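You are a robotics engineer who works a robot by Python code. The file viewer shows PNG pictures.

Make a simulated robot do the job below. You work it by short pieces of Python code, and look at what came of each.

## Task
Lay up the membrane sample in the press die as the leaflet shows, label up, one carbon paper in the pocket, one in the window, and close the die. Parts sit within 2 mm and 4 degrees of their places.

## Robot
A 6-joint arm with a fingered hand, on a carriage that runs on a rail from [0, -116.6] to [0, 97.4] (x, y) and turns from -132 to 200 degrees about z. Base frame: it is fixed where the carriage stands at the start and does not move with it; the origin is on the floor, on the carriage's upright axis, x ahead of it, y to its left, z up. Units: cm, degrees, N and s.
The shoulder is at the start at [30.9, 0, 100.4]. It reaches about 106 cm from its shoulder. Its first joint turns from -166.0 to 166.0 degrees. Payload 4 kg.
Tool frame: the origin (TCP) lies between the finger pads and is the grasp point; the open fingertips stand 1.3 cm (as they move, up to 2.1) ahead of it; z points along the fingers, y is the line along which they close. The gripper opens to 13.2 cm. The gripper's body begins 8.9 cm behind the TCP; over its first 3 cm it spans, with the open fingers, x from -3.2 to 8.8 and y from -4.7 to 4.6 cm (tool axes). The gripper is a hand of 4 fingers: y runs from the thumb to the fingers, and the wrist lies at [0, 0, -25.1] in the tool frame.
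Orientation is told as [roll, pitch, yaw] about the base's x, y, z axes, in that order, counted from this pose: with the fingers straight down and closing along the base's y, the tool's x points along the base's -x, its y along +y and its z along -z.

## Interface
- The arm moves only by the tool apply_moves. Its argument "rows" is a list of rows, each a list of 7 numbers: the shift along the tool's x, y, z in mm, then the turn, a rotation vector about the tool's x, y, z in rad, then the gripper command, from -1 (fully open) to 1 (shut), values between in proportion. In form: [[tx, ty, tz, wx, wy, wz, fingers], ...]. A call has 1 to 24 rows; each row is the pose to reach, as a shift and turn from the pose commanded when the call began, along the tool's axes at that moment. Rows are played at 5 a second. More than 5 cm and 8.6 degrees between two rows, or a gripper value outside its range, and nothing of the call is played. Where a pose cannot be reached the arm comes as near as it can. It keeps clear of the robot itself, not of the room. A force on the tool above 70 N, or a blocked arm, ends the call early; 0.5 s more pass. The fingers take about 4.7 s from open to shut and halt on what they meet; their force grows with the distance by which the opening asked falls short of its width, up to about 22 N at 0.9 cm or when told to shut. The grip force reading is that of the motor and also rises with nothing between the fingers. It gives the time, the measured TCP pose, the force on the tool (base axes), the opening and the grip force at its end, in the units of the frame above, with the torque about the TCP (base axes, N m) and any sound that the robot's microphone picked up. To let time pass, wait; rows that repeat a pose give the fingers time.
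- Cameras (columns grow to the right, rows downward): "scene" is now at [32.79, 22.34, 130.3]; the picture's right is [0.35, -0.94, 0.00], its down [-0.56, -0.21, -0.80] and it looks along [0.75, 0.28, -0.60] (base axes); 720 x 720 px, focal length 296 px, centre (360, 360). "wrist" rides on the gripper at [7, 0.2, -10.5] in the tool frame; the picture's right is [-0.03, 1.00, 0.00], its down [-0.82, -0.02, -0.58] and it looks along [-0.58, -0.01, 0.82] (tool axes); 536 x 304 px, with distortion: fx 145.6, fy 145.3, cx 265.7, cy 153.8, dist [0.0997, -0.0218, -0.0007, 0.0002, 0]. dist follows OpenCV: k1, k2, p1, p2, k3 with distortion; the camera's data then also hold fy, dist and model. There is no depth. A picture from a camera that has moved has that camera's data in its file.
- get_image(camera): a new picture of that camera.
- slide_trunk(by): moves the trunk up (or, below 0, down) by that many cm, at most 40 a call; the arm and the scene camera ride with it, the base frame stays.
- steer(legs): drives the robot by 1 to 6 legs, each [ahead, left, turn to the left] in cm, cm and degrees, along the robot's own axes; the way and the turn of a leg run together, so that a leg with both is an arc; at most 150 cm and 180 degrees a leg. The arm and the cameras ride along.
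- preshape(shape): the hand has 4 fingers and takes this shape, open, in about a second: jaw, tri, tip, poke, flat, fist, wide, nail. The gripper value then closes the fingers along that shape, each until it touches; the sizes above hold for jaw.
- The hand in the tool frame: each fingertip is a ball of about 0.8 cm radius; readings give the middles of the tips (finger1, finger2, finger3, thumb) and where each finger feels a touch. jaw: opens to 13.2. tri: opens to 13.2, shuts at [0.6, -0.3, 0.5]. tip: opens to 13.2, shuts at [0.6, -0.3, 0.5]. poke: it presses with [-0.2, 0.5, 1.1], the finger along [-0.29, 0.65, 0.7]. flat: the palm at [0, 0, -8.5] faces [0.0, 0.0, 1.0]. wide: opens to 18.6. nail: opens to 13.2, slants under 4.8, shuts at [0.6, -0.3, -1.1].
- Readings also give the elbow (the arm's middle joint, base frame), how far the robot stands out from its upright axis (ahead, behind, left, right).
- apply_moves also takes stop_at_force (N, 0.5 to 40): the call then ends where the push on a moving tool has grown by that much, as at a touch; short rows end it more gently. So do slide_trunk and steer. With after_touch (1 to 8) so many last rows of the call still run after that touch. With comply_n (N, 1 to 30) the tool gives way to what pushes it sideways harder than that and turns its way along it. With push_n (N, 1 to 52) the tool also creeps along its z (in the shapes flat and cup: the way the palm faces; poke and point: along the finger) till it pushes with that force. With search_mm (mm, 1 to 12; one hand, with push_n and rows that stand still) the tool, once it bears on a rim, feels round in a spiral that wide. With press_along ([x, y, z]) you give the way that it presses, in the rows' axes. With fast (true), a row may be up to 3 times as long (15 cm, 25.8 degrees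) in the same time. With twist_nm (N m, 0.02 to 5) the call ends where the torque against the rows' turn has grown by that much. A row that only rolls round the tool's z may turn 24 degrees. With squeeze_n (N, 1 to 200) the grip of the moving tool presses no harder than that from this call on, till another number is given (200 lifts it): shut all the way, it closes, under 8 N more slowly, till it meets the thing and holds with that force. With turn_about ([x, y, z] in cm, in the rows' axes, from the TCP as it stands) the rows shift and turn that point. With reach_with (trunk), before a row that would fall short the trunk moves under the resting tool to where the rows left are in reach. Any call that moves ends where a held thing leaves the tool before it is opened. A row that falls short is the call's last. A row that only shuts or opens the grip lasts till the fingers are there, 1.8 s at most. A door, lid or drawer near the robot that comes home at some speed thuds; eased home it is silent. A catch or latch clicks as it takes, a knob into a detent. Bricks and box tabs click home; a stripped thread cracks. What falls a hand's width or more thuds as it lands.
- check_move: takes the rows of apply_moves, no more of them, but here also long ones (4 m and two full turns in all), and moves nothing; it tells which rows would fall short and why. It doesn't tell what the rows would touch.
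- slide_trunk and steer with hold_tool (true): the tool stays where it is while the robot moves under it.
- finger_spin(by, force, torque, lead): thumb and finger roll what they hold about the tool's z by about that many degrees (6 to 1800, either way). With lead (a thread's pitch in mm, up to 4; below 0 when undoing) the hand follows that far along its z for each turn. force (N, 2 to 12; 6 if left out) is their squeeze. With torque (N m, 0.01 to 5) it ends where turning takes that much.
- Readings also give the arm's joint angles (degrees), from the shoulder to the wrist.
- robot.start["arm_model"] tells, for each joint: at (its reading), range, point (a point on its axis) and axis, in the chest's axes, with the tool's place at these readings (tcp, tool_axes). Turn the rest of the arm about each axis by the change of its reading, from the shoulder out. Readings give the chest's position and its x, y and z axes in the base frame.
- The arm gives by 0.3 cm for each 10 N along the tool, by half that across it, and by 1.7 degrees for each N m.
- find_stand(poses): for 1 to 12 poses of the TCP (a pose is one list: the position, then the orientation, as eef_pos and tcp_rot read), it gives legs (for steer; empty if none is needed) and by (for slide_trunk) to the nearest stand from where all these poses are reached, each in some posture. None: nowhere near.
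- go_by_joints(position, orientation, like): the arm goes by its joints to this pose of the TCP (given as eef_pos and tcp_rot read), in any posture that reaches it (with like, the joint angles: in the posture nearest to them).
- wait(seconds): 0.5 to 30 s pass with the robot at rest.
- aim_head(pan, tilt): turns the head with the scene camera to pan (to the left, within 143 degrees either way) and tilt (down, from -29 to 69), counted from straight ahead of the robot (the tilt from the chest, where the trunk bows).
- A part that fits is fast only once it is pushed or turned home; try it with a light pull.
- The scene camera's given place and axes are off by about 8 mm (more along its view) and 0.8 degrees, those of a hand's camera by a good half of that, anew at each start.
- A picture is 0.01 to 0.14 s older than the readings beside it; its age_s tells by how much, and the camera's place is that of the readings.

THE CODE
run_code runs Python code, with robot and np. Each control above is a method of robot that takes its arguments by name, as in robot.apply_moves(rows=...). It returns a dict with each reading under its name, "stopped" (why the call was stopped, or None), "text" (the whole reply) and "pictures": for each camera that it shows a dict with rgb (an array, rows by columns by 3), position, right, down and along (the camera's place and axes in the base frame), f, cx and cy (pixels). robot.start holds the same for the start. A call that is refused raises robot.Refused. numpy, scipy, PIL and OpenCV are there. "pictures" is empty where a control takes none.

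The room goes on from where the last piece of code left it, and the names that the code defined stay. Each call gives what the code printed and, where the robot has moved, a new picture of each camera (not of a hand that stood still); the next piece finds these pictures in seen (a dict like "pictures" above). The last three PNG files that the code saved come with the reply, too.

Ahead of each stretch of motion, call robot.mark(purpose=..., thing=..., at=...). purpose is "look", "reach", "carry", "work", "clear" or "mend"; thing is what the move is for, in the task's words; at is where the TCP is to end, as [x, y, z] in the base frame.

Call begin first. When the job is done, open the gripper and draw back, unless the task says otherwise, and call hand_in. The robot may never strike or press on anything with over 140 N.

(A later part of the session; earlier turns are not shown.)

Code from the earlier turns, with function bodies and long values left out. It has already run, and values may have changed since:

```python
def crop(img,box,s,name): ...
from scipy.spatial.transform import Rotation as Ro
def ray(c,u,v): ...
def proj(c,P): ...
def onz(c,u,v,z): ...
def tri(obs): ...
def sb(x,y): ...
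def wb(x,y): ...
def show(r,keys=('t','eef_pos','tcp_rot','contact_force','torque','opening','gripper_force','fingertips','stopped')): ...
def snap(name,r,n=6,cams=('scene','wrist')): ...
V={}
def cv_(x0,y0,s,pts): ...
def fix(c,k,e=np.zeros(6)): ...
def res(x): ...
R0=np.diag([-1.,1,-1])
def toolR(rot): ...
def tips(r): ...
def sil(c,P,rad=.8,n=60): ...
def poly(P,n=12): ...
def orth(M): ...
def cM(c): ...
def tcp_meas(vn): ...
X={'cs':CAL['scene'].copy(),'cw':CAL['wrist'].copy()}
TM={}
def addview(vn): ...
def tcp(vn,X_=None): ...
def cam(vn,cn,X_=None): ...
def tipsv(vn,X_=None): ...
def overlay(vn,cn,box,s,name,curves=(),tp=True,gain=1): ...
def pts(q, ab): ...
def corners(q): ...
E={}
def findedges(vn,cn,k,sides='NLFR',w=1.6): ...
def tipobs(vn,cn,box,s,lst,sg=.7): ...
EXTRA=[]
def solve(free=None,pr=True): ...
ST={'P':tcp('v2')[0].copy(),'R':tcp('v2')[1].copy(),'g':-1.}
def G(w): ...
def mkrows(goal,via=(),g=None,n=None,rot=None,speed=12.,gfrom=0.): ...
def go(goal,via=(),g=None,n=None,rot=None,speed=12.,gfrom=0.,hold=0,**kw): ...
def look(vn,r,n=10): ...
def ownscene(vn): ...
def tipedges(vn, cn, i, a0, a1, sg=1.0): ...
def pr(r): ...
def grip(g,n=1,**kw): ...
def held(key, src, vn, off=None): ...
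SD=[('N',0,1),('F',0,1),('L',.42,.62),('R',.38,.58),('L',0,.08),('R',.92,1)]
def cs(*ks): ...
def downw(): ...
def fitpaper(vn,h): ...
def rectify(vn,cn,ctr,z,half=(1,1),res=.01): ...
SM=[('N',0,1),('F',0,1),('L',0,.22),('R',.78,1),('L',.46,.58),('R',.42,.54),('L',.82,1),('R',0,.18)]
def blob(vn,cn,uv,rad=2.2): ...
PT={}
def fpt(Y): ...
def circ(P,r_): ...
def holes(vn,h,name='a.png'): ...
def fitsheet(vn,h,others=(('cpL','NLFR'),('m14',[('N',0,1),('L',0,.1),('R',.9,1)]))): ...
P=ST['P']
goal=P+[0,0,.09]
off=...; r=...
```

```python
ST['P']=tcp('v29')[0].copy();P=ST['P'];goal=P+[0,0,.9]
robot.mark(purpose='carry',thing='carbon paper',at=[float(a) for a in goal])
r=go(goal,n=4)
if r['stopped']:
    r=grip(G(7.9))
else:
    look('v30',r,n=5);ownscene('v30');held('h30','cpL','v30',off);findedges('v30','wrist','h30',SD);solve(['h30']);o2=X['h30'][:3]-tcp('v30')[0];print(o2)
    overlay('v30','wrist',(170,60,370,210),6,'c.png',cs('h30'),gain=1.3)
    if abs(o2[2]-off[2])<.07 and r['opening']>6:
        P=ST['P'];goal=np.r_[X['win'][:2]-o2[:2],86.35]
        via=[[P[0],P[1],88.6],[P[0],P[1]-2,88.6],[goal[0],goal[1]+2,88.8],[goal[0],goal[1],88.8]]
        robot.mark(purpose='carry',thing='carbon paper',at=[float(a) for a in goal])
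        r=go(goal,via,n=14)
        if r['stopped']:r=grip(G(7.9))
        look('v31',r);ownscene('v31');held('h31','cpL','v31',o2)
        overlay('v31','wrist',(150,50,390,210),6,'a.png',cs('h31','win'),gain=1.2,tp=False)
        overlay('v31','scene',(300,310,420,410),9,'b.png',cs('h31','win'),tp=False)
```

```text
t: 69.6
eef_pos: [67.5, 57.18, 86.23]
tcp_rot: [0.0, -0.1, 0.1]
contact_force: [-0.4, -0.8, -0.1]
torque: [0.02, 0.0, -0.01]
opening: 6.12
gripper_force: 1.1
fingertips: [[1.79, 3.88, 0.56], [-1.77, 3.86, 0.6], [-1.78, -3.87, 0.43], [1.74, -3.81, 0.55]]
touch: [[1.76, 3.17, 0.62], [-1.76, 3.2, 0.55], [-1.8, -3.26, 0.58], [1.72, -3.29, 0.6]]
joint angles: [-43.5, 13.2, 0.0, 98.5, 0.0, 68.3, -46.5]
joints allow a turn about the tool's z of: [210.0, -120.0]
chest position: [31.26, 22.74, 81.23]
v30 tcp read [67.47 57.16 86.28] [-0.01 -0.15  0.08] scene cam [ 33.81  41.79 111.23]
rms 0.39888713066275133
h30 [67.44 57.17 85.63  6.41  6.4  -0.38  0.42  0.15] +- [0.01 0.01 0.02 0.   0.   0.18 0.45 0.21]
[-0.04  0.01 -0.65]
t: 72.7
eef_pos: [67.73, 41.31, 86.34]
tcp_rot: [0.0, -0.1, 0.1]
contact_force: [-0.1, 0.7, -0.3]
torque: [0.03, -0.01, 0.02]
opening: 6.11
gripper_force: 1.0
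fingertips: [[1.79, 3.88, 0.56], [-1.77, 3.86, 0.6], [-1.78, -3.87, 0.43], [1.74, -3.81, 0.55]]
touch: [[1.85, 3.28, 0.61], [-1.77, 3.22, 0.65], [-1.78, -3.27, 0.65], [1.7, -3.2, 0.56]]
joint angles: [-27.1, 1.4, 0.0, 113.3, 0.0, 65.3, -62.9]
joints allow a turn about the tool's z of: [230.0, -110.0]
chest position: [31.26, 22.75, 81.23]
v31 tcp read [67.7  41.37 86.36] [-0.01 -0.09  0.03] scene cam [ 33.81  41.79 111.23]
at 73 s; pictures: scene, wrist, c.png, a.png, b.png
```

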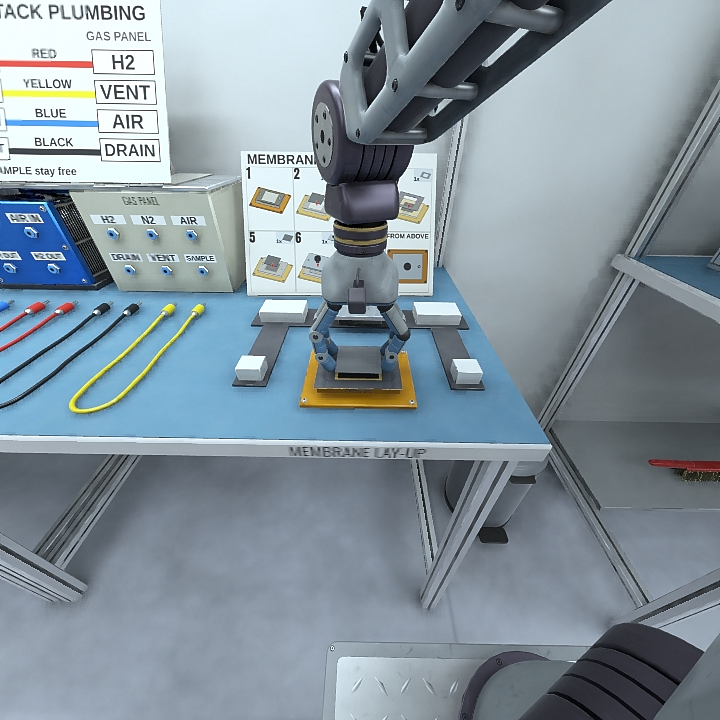

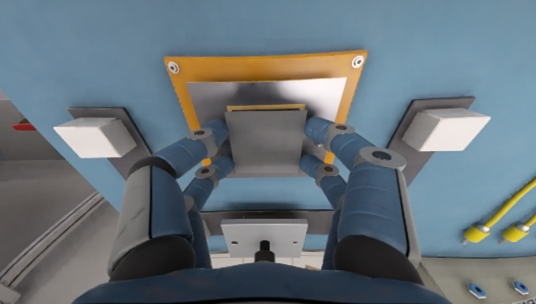

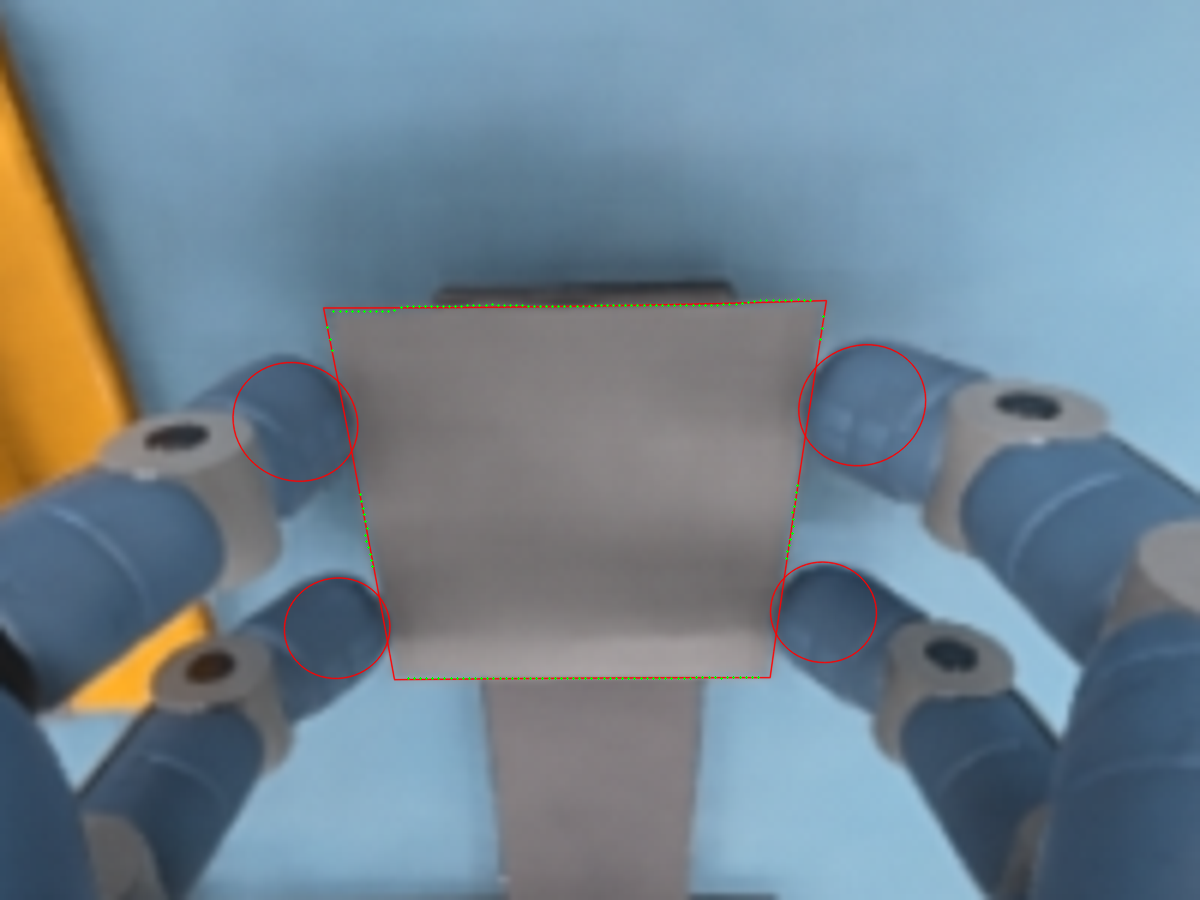

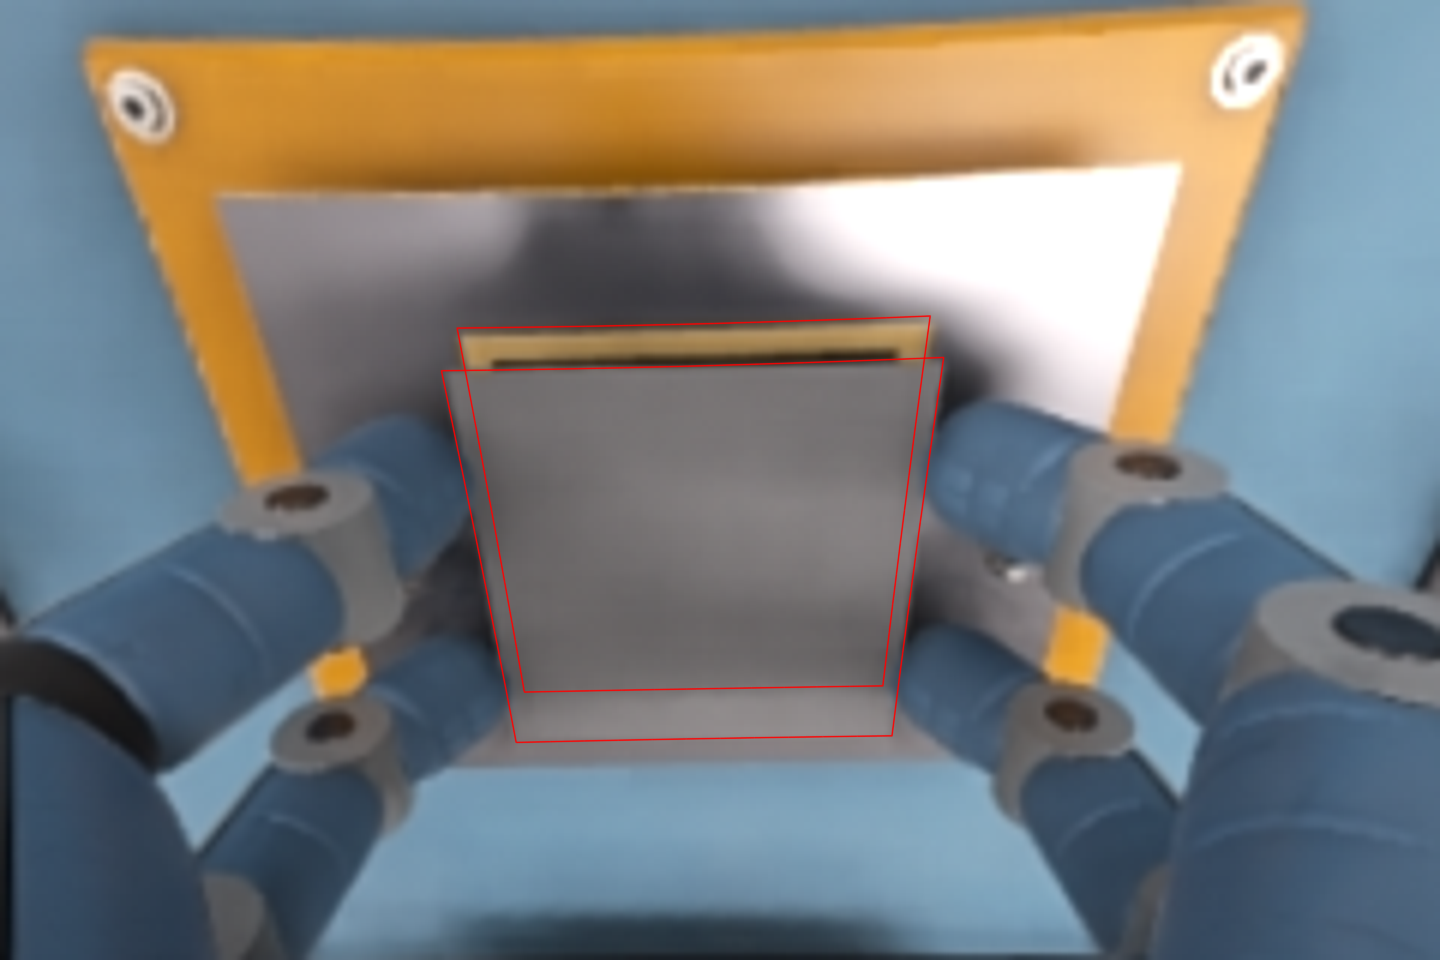

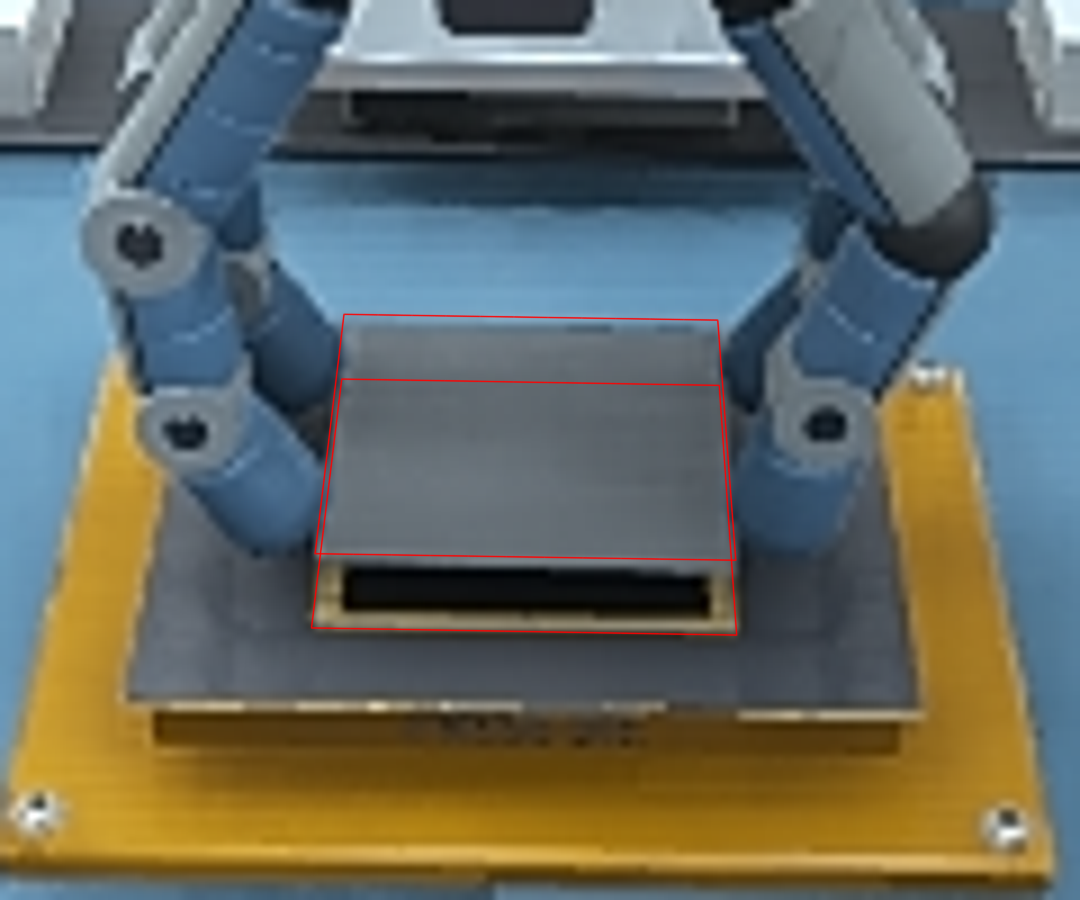

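```python
def fitp2(vn,h):
    for k in('kR','kL'):PT[vn,k]=blob(vn,'wrist',proj(cam(vn,'wrist'),X[k])[0])
    solve(['t'+vn],pr=False);X[h][:3]=tcp(vn)[0]+o2
    EXTRA.append(lambda Y:Y[h][6:8]/.7)
    for it in range(2):
        findedges(vn,'wrist',h,[s_ for s_ in SD if s_[0]!='F']);findedges(vn,'wrist','win',[('N',0,1),('L',0,.07),('R',.93,1)]);findedges(vn,'wrist','top','LR')
        findedges(vn,'scene',h,[('N',0,1),('F',0,1),('L',.3,.6),('R',.4,.6),('L',.86,1),('R',0,.12)]);findedges(vn,'scene','win',[('N',0,1),('L',0,.2),('R',.8,1)],w=1)
        downw();solve([h,'t'+vn,'s'+vn],pr=it==1)
    print('tcp',tcp(vn)[0],'sheet-tcp',X[h][:3]-tcp(vn)[0],'sheet-win',X[h][:3]-X['win'][:3],X[h][5]-X['win'][5])
fitp2('v31','h31')
overlay('v31','wrist',(200,90,335,190),9,'a.png',cs('h31','win'),gain=1.4,tp=False)
overlay('v31','scene',(320,335,400,395),14,'b.png',cs('h31','win'),gain=1.3,tp=False)
```

```text
rms 0.4026055220841234
h31 [67.61 41.35 85.6   6.41  6.4  -0.56  0.01 -0.46] +- [0.01 0.01 0.02 0.01 0.01 0.17 0.35 0.2 ]
tv31 [-0.08 -0.03 -0.04 -0.04 -0.08  0.04] +- [0.01 0.01 0.01 0.08 0.06 0.03]
sv31 [-0.    0.01 -0.01 -0.01  0.    0.03] +- [0.03 0.02 0.03 0.03 0.03 0.03]
tcp [67.62 41.34 86.32] sheet-tcp [-0.01  0.01 -0.72] sheet-win [-0.01 -0.03  1.29] -0.5614460090610396
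at 73 s; pictures: a.png, b.png
```

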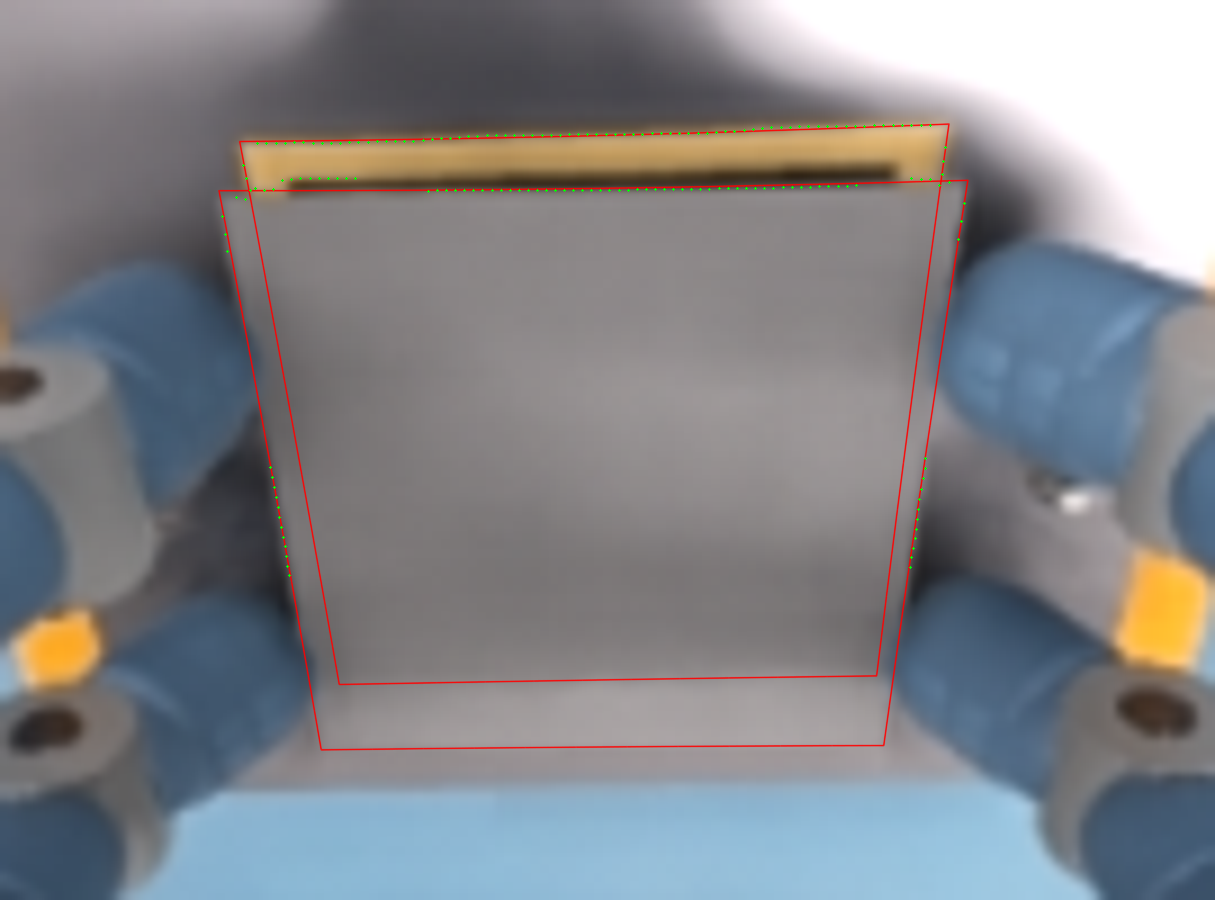

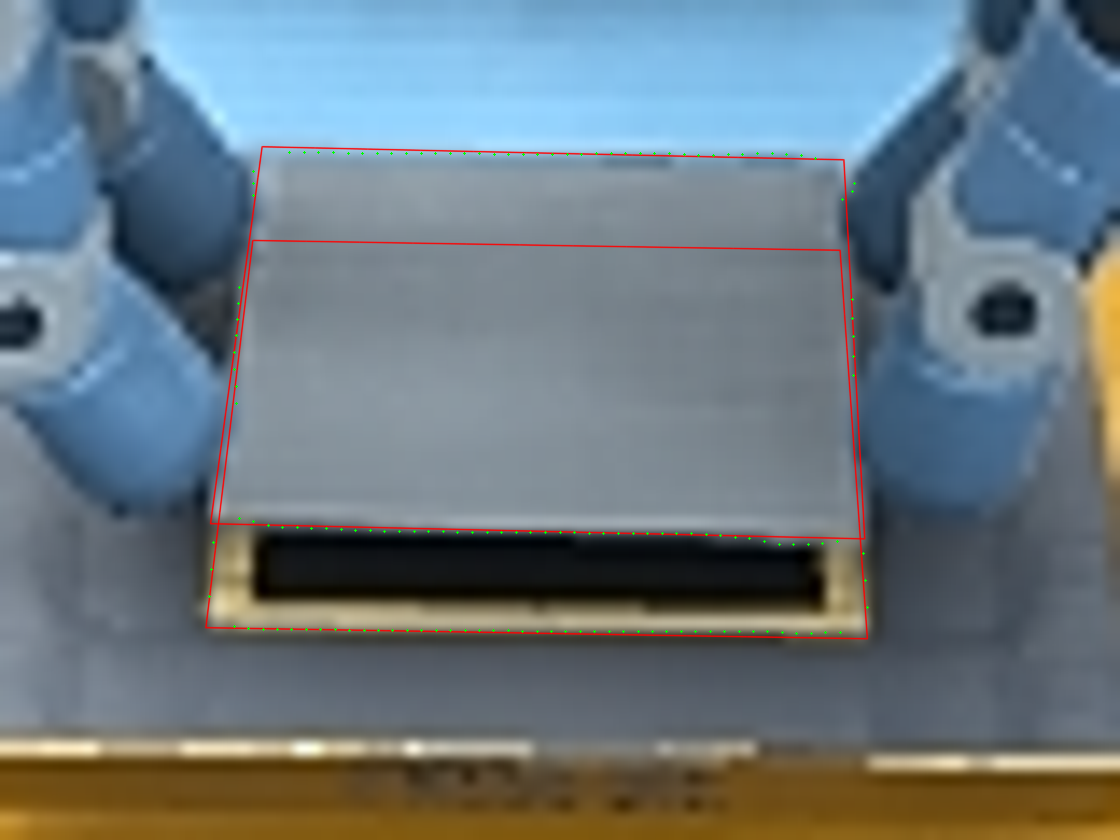

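```python
ST['P']=tcp('v31')[0].copy();goal=ST['P']+[.02,.02,-.44]
robot.mark(purpose='carry',thing='carbon paper',at=[float(a) for a in goal])
r=go(goal,n=3,stop_at_force=3)
look('v32',r);ownscene('v32');held('h32','cpL','v32',o2);fitp2('v32','h32')
overlay('v32','wrist',(200,90,335,190),9,'c.png',cs('h32','win'),gain=1.4,tp=False)
if np.abs(X['h32'][:2]-X['win'][:2]).max()<.045:
    robot.mark(purpose='clear',thing='carbon paper',at=[float(a) for a in goal])
    r=grip(G(7.2))
    look('v33',r);ownscene('v33')
    overlay('v33','wrist',(200,90,335,190),10,'a.png',[],gain=1.5,tp=False)
    overlay('v33','scene',(310,335,410,400),12,'b.png',[],gain=1.4,tp=False)
```

```text
t: 74.1
eef_pos: [67.78, 41.38, 86.03]
tcp_rot: [0.0, -0.1, 0.1]
contact_force: [0.5, -0.6, 0.4]
torque: [0.02, -0.01, 0.0]
opening: 6.12
gripper_force: 1.5
fingertips: [[1.79, 3.88, 0.56], [-1.77, 3.86, 0.6], [-1.78, -3.87, 0.43], [1.74, -3.81, 0.55]]
touch: [[1.79, 3.16, 0.64], [-1.76, 3.44, 0.87], [-1.82, -3.21, 0.61], [1.86, -3.25, 0.63]]
joint angles: [-27.0, 1.7, 0.0, 113.5, 0.0, 64.8, -63.0]
joints allow a turn about the tool's z of: [230.0, -110.0]
chest position: [31.26, 22.74, 81.23]
stopped in row 3: the force on the tool changed by as much as was asked; the commanded pose now lies on the row's line, as far along as the tool got
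v32 tcp read [67.79 41.32 86.  ] [-0.01 -0.12  0.1 ] scene cam [ 33.81  41.78 111.23]
rms 0.41362230322145227
h32 [67.76 41.38 85.34  6.42  6.4  -0.42  0.07 -2.57] +- [0.01 0.01 0.02 0.01 0.01 0.18 0.37 0.22]
tv32 [-0.04  0.04 -0.01  0.   -0.07 -0.02] +- [0.01 0.01 0.01 0.07 0.05 0.03]
sv32 [ 0.01 -0.   -0.03 -0.02  0.01  0.02] +- [0.03 0.02 0.03 0.03 0.02 0.03]
tcp [67.74 41.36 85.99] sheet-tcp [ 0.01  0.02 -0.66] sheet-win [0.14 0.   1.03] -0.41455638196931666
at 74 s; pictures: scene, wrist, c.png
```

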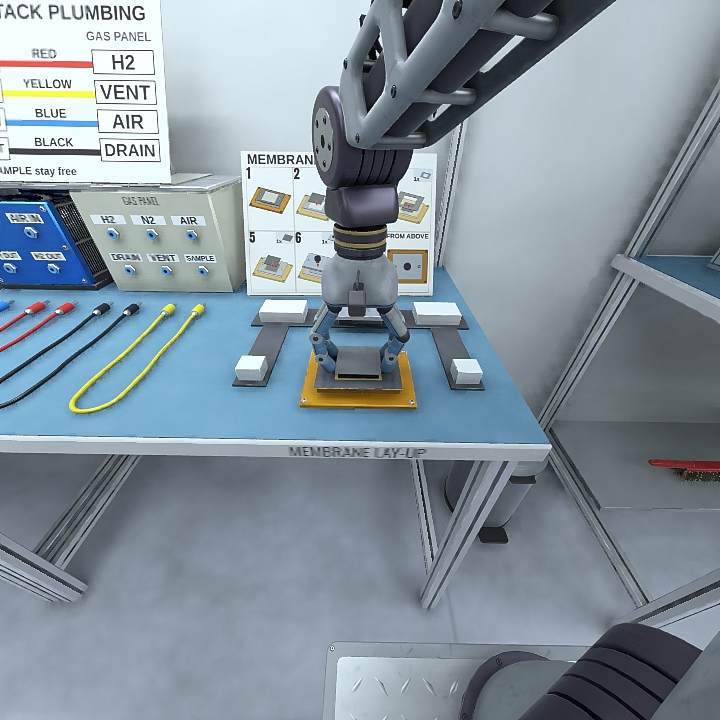

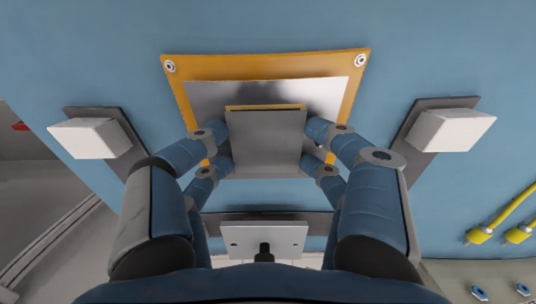

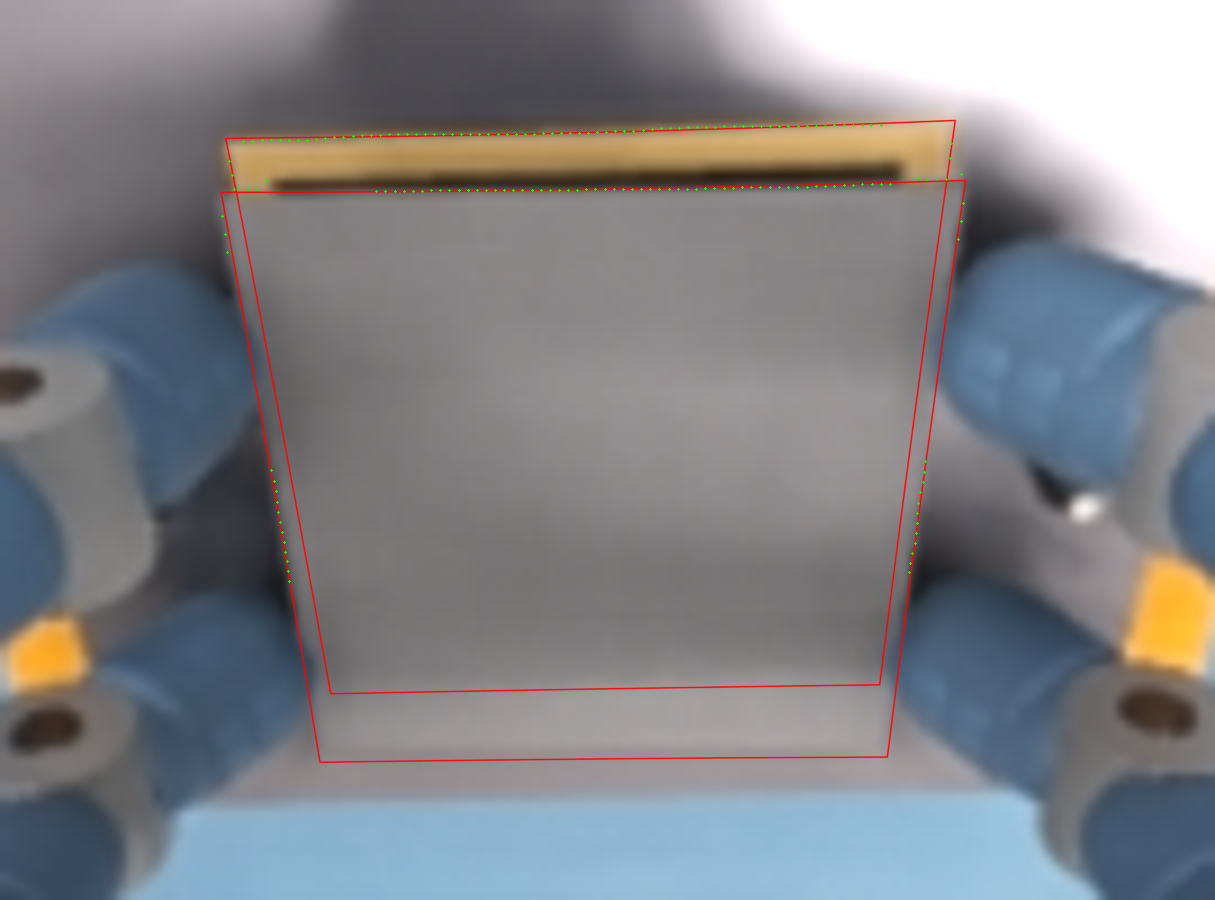

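```python
ST['P']=tcp('v32')[0].copy();goal=ST['P']+[-.11,0,.03]
robot.mark(purpose='carry',thing='carbon paper',at=[float(a) for a in goal])
r=go(goal,n=2)
look('v33',r);ownscene('v33');held('h33','cpL','v33',o2);fitp2('v33','h33')
overlay('v33','wrist',(200,90,335,190),9,'c.png',cs('h33','win'),gain=1.4,tp=False)
if np.abs(X['h33'][:2]-X['win'][:2]).max()<.05:
    robot.mark(purpose='clear',thing='carbon paper',at=[float(a) for a in goal])
    r=grip(G(7.2))
    look('v34',r);ownscene('v34')
    overlay('v34','wrist',(200,90,335,190),10,'a.png',[],gain=1.5,tp=False)
    overlay('v34','scene',(310,335,410,400),12,'b.png',[],gain=1.4,tp=False)
```

```text
t: 74.9
eef_pos: [67.66, 41.46, 86.05]
tcp_rot: [0.0, -0.1, 0.1]
contact_force: [0.2, 0.7, 1.1]
torque: [-0.02, 0.01, -0.01]
opening: 6.12
gripper_force: 1.5
fingertips: [[1.79, 3.88, 0.56], [-1.77, 3.86, 0.6], [-1.78, -3.87, 0.43], [1.74, -3.81, 0.55]]
touch: [[1.79, 3.1, 0.57], [-1.78, 3.11, 0.65], [-1.79, -3.18, 0.66], [1.85, -3.2, 0.64]]
joint angles: [-27.1, 1.5, 0.0, 113.7, 0.0, 64.8, -62.9]
joints allow a turn about the tool's z of: [230.0, -110.0]
chest position: [31.26, 22.74, 81.23]
v33 tcp read [67.65 41.43 86.05] [ 0.04 -0.15  0.07] scene cam [ 33.81  41.79 111.23]
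rms 0.4214986498065812
h33 [67.58 41.38 85.41  6.42  6.4  -0.13 -0.47 -3.11] +- [0.01 0.01 0.02 0.01 0.   0.19 0.39 0.22]
tv33 [-0.05 -0.08 -0.02  0.03 -0.06  0.02] +- [0.01 0.01 0.01 0.08 0.05 0.04]
sv33 [ 0.01  0.   -0.04 -0.03 -0.    0.02] +- [0.03 0.02 0.03 0.03 0.03 0.03]
tcp [67.6  41.35 86.03] sheet-tcp [-0.02  0.03 -0.62] sheet-win [-0.04  0.01  1.1 ] -0.12790290664821294
t: 76.1
eef_pos: [67.66, 41.46, 86.05]
tcp_rot: [0.0, -0.1, 0.1]
contact_force: [-0.3, -0.4, -0.4]
mean force: [-0.12, -0.37, -0.34]
torque: [-0.02, 0.01, 0.0]
opening: 7.2
gripper_force: 0.0
fingertips: [[1.79, 4.38, 0.62], [-1.81, 4.38, 0.61], [-1.82, -4.29, 0.59], [1.78, -4.43, 0.46]]
chest position: [31.26, 22.74, 81.23]
v34 tcp read [67.65 41.43 86.05] [ 0.04 -0.15  0.07] scene cam [ 33.81  41.79 111.23]
at 76 s; pictures: scene, wrist, c.png, a.png, b.png
```

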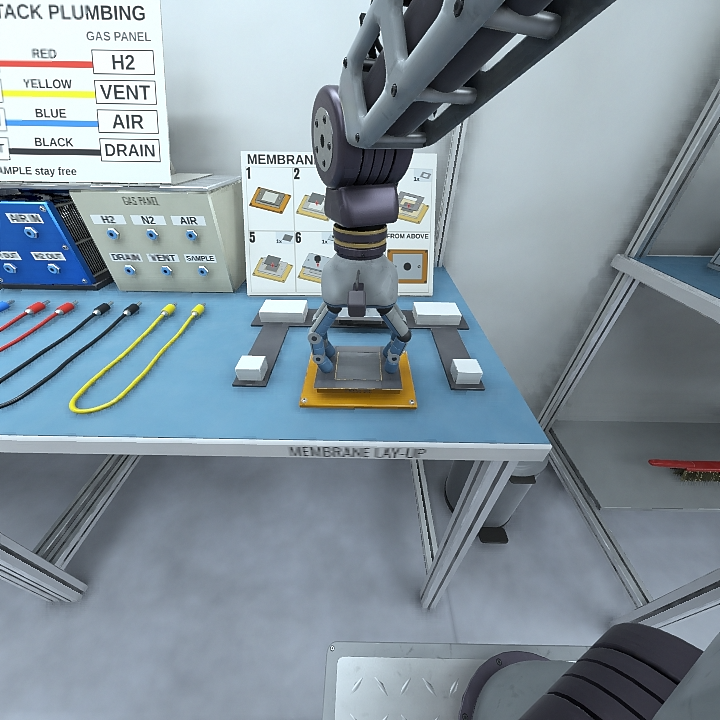

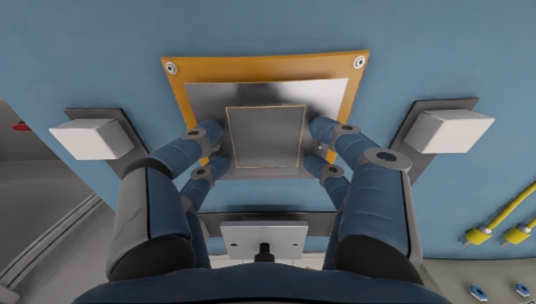

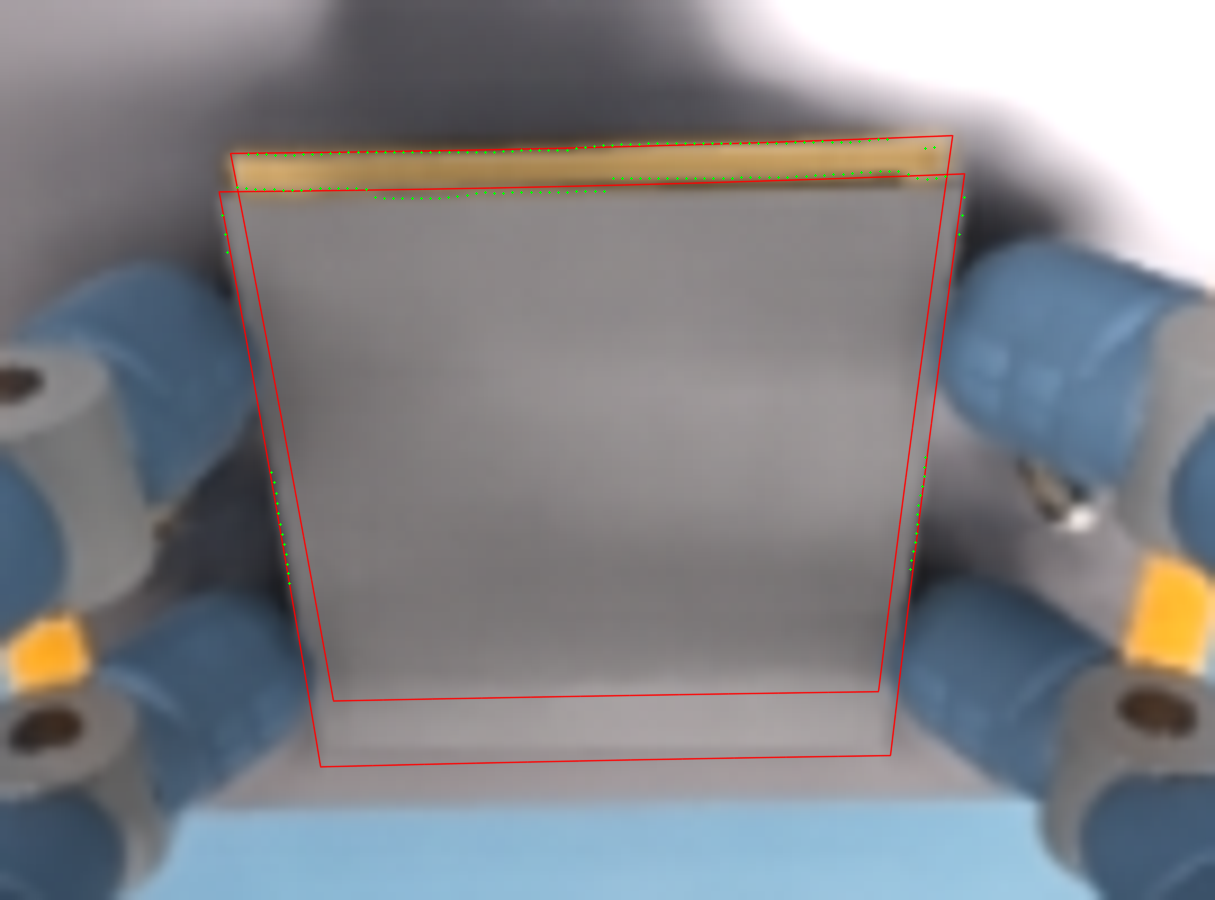

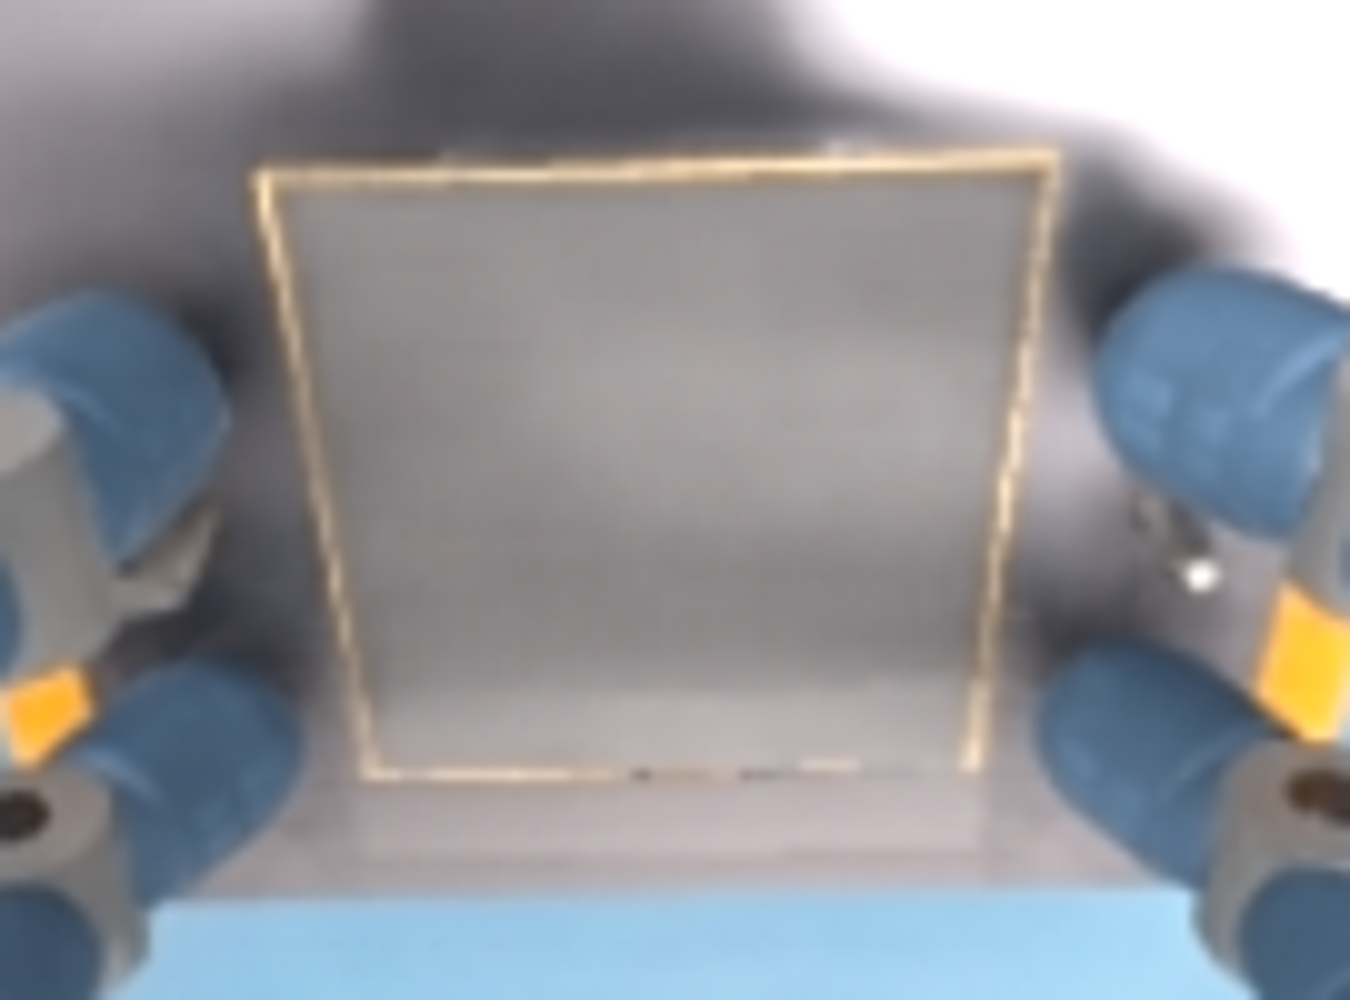

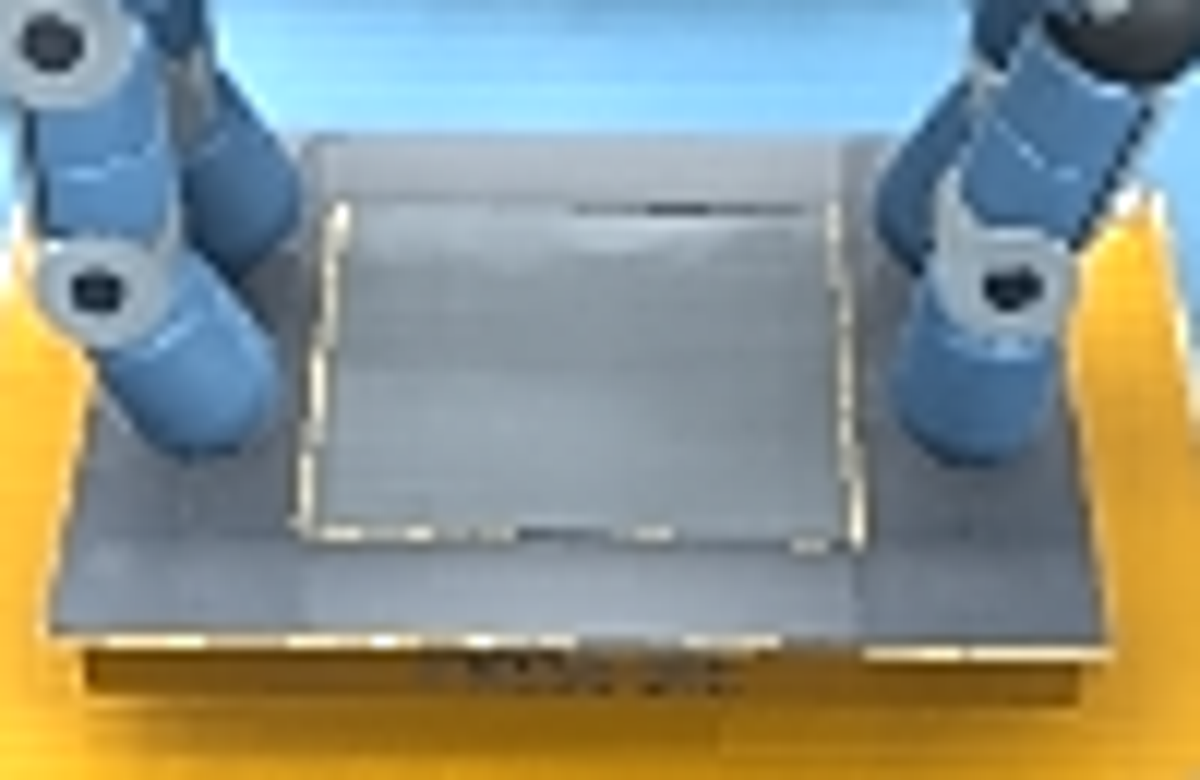

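```python
ST['P']=tcp('v33')[0].copy();P=ST['P']
print(Ro.from_matrix(ST['R']@R0).as_euler('xyz',degrees=True))
rot0=Ro.from_matrix(ST['R']@R0).as_euler('xyz',degrees=True)
goal=np.array([85.25,40.68,88.2])
via=[[P[0],P[1],90.5],[P[0]+1,P[1],91],[goal[0],goal[1],91.5]]
robot.mark(purpose='reach',thing='top plate of the die',at=[float(a) for a in goal])
r=go(goal,via,G(12.9),15,rot=rot0+[0,0,-.8],gfrom=.08)
look('v35',r);ownscene('v35')
held('p35','top','v35')
findedges('v35','wrist','p35',w=2.5);solve(['p35'],pr=False);findedges('v35','wrist','p35');downw();solve(['p35']);print(X['p35'][:3]-tcp('v35')[0])
overlay('v35','wrist',(140,50,420,220),5,'a.png',cs('p35'),gain=1.1)
overlay('v35','scene',(290,260,430,415),7.5,'b.png',[],tp=False)
```

```text
[-0.03 -0.07  0.1 ]
t: 79.7
eef_pos: [85.26, 40.83, 88.24]
tcp_rot: [-0.1, 0.1, -0.9]
contact_force: [-0.4, -0.1, 0.6]
torque: [-0.02, 0.03, -0.04]
opening: 12.84
gripper_force: 0.1
fingertips: [[1.86, 7.15, 0.54], [-1.84, 7.31, 0.47], [-1.78, -7.31, 0.53], [1.83, -7.22, 0.47]]
joint angles: [-18.4, 21.9, 0.0, 82.9, 0.1, 75.3, -70.7]
joints allow a turn about the tool's z of: [240.0, -100.0]
chest position: [31.26, 22.74, 81.23]
v35 tcp read [85.27 40.77 88.25] [-0.04  0.02 -0.88] scene cam [ 33.81  41.79 111.23]
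rms 0.41698456743061746
p35 [85.42 40.73 85.51 10.02 12.01 -0.89 -0.23  0.46] +- [0.01 0.01 0.01 0.01 0.01 0.1  0.29 0.16]
[ 0.15 -0.05 -2.74]
at 80 s; pictures: scene, wrist, a.png, b.png
```

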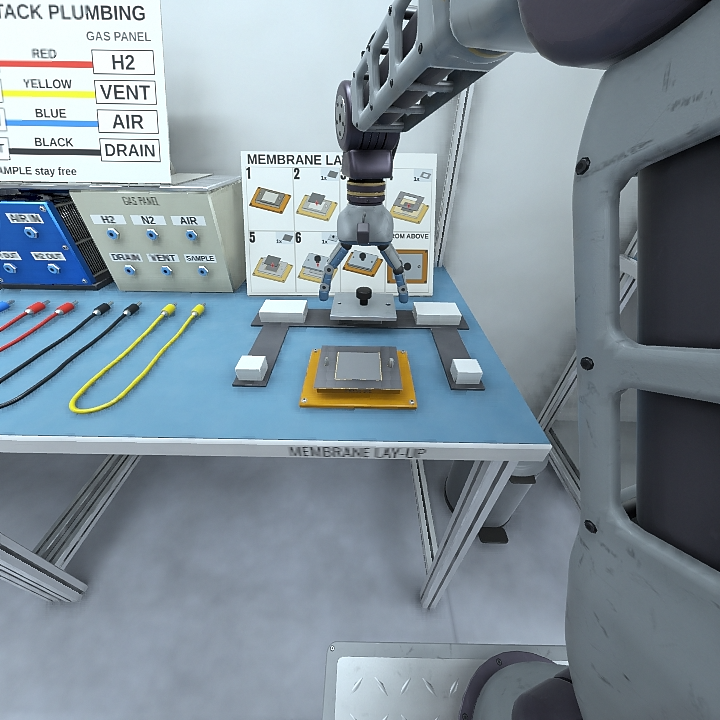

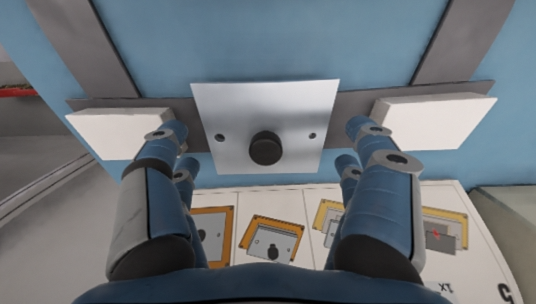

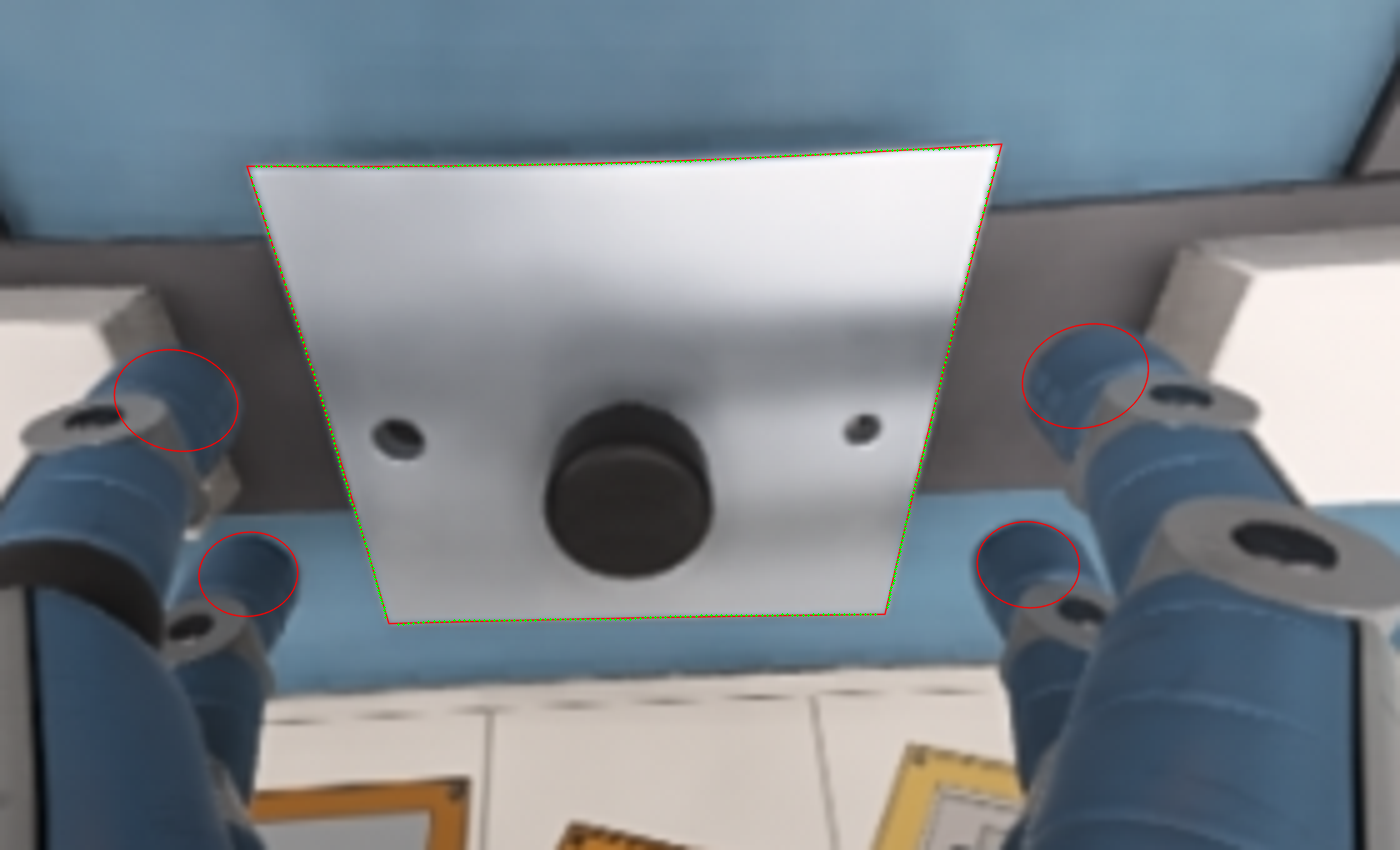

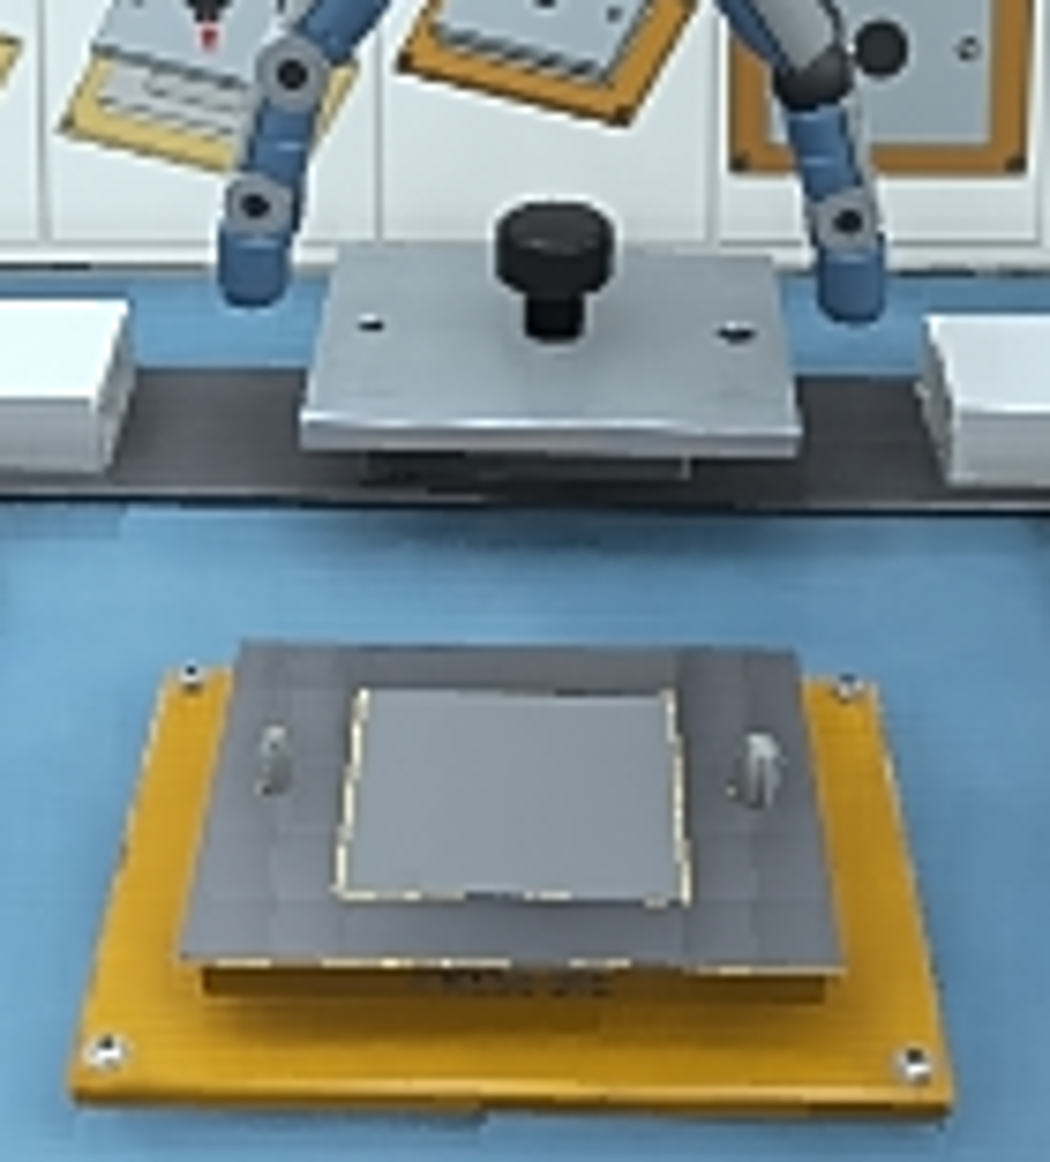

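```python
ST['P']=tcp('v35')[0].copy();P=ST['P']
goal=P+[.14,-.05,-2.68]
robot.mark(purpose='reach',thing='top plate of the die',at=[float(a) for a in goal])
r=go(goal,[P+[.14,-.05,-.5]],n=4,stop_at_force=5)
if not r['stopped']:r=grip(1,squeeze_n=12)
look('v36',r);ownscene('v36')
held('p36','top','v36');X['p36'][:3]=X['p35'][:3]
findedges('v36','wrist','p36',SM,w=3);solve(['p36'],pr=False);findedges('v36','wrist','p36',SM);downw();solve(['p36']);off=X['p36'][:3]-tcp('v36')[0];print(off)
overlay('v36','wrist',(140,50,420,220),5,'a.png',cs('p36'),gain=1.1)
overlay('v36','scene',(310,260,420,340),10,'b.png',[],tp=False)
```

```text
t: 81.2
eef_pos: [85.38, 40.61, 85.42]
tcp_rot: [-0.1, 0.1, -1.0]
contact_force: [-0.2, 0.8, 0.2]
torque: [0.01, 0.03, 0.04]
opening: 12.84
gripper_force: 0.1
fingertips: [[1.86, 7.15, 0.54], [-1.84, 7.31, 0.47], [-1.78, -7.31, 0.53], [1.83, -7.22, 0.47]]
joint angles: [-18.4, 22.7, 0.0, 86.0, 0.1, 71.4, -70.7]
joints allow a turn about the tool's z of: [240.0, -100.0]
chest position: [31.26, 22.74, 81.23]
t: 82.5
eef_pos: [85.34, 40.72, 85.5]
tcp_rot: [-0.1, 0.1, -1.0]
contact_force: [0.1, 0.0, 0.7]
mean force: [0.13, 0.15, -0.09]
torque: [-0.03, 0.02, -0.02]
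opening: 11.61
gripper_force: 12.0
fingertips: [[1.8, 6.47, 0.47], [-1.78, 6.48, 0.48], [-1.83, -6.5, 0.49], [1.84, -6.64, 0.63]]
touch: [[1.85, 5.99, 0.44], [-1.79, 5.97, 0.49], [-1.84, -5.97, 0.49], [1.68, -6.02, 0.29]]
chest position: [31.26, 22.75, 81.23]
v36 tcp read [85.37 40.67 85.49] [-0.02  0.04 -0.94] scene cam [ 33.8   41.79 111.23]
rms 0.41343152849570736
p36 [85.46 40.62 85.5  10.02 12.01 -0.7  -0.14  0.15] +- [0.01 0.01 0.01 0.01 0.01 0.06 0.2  0.09]
[ 0.09 -0.05  0.01]
at 83 s; pictures: scene, wrist, a.png, b.png
```

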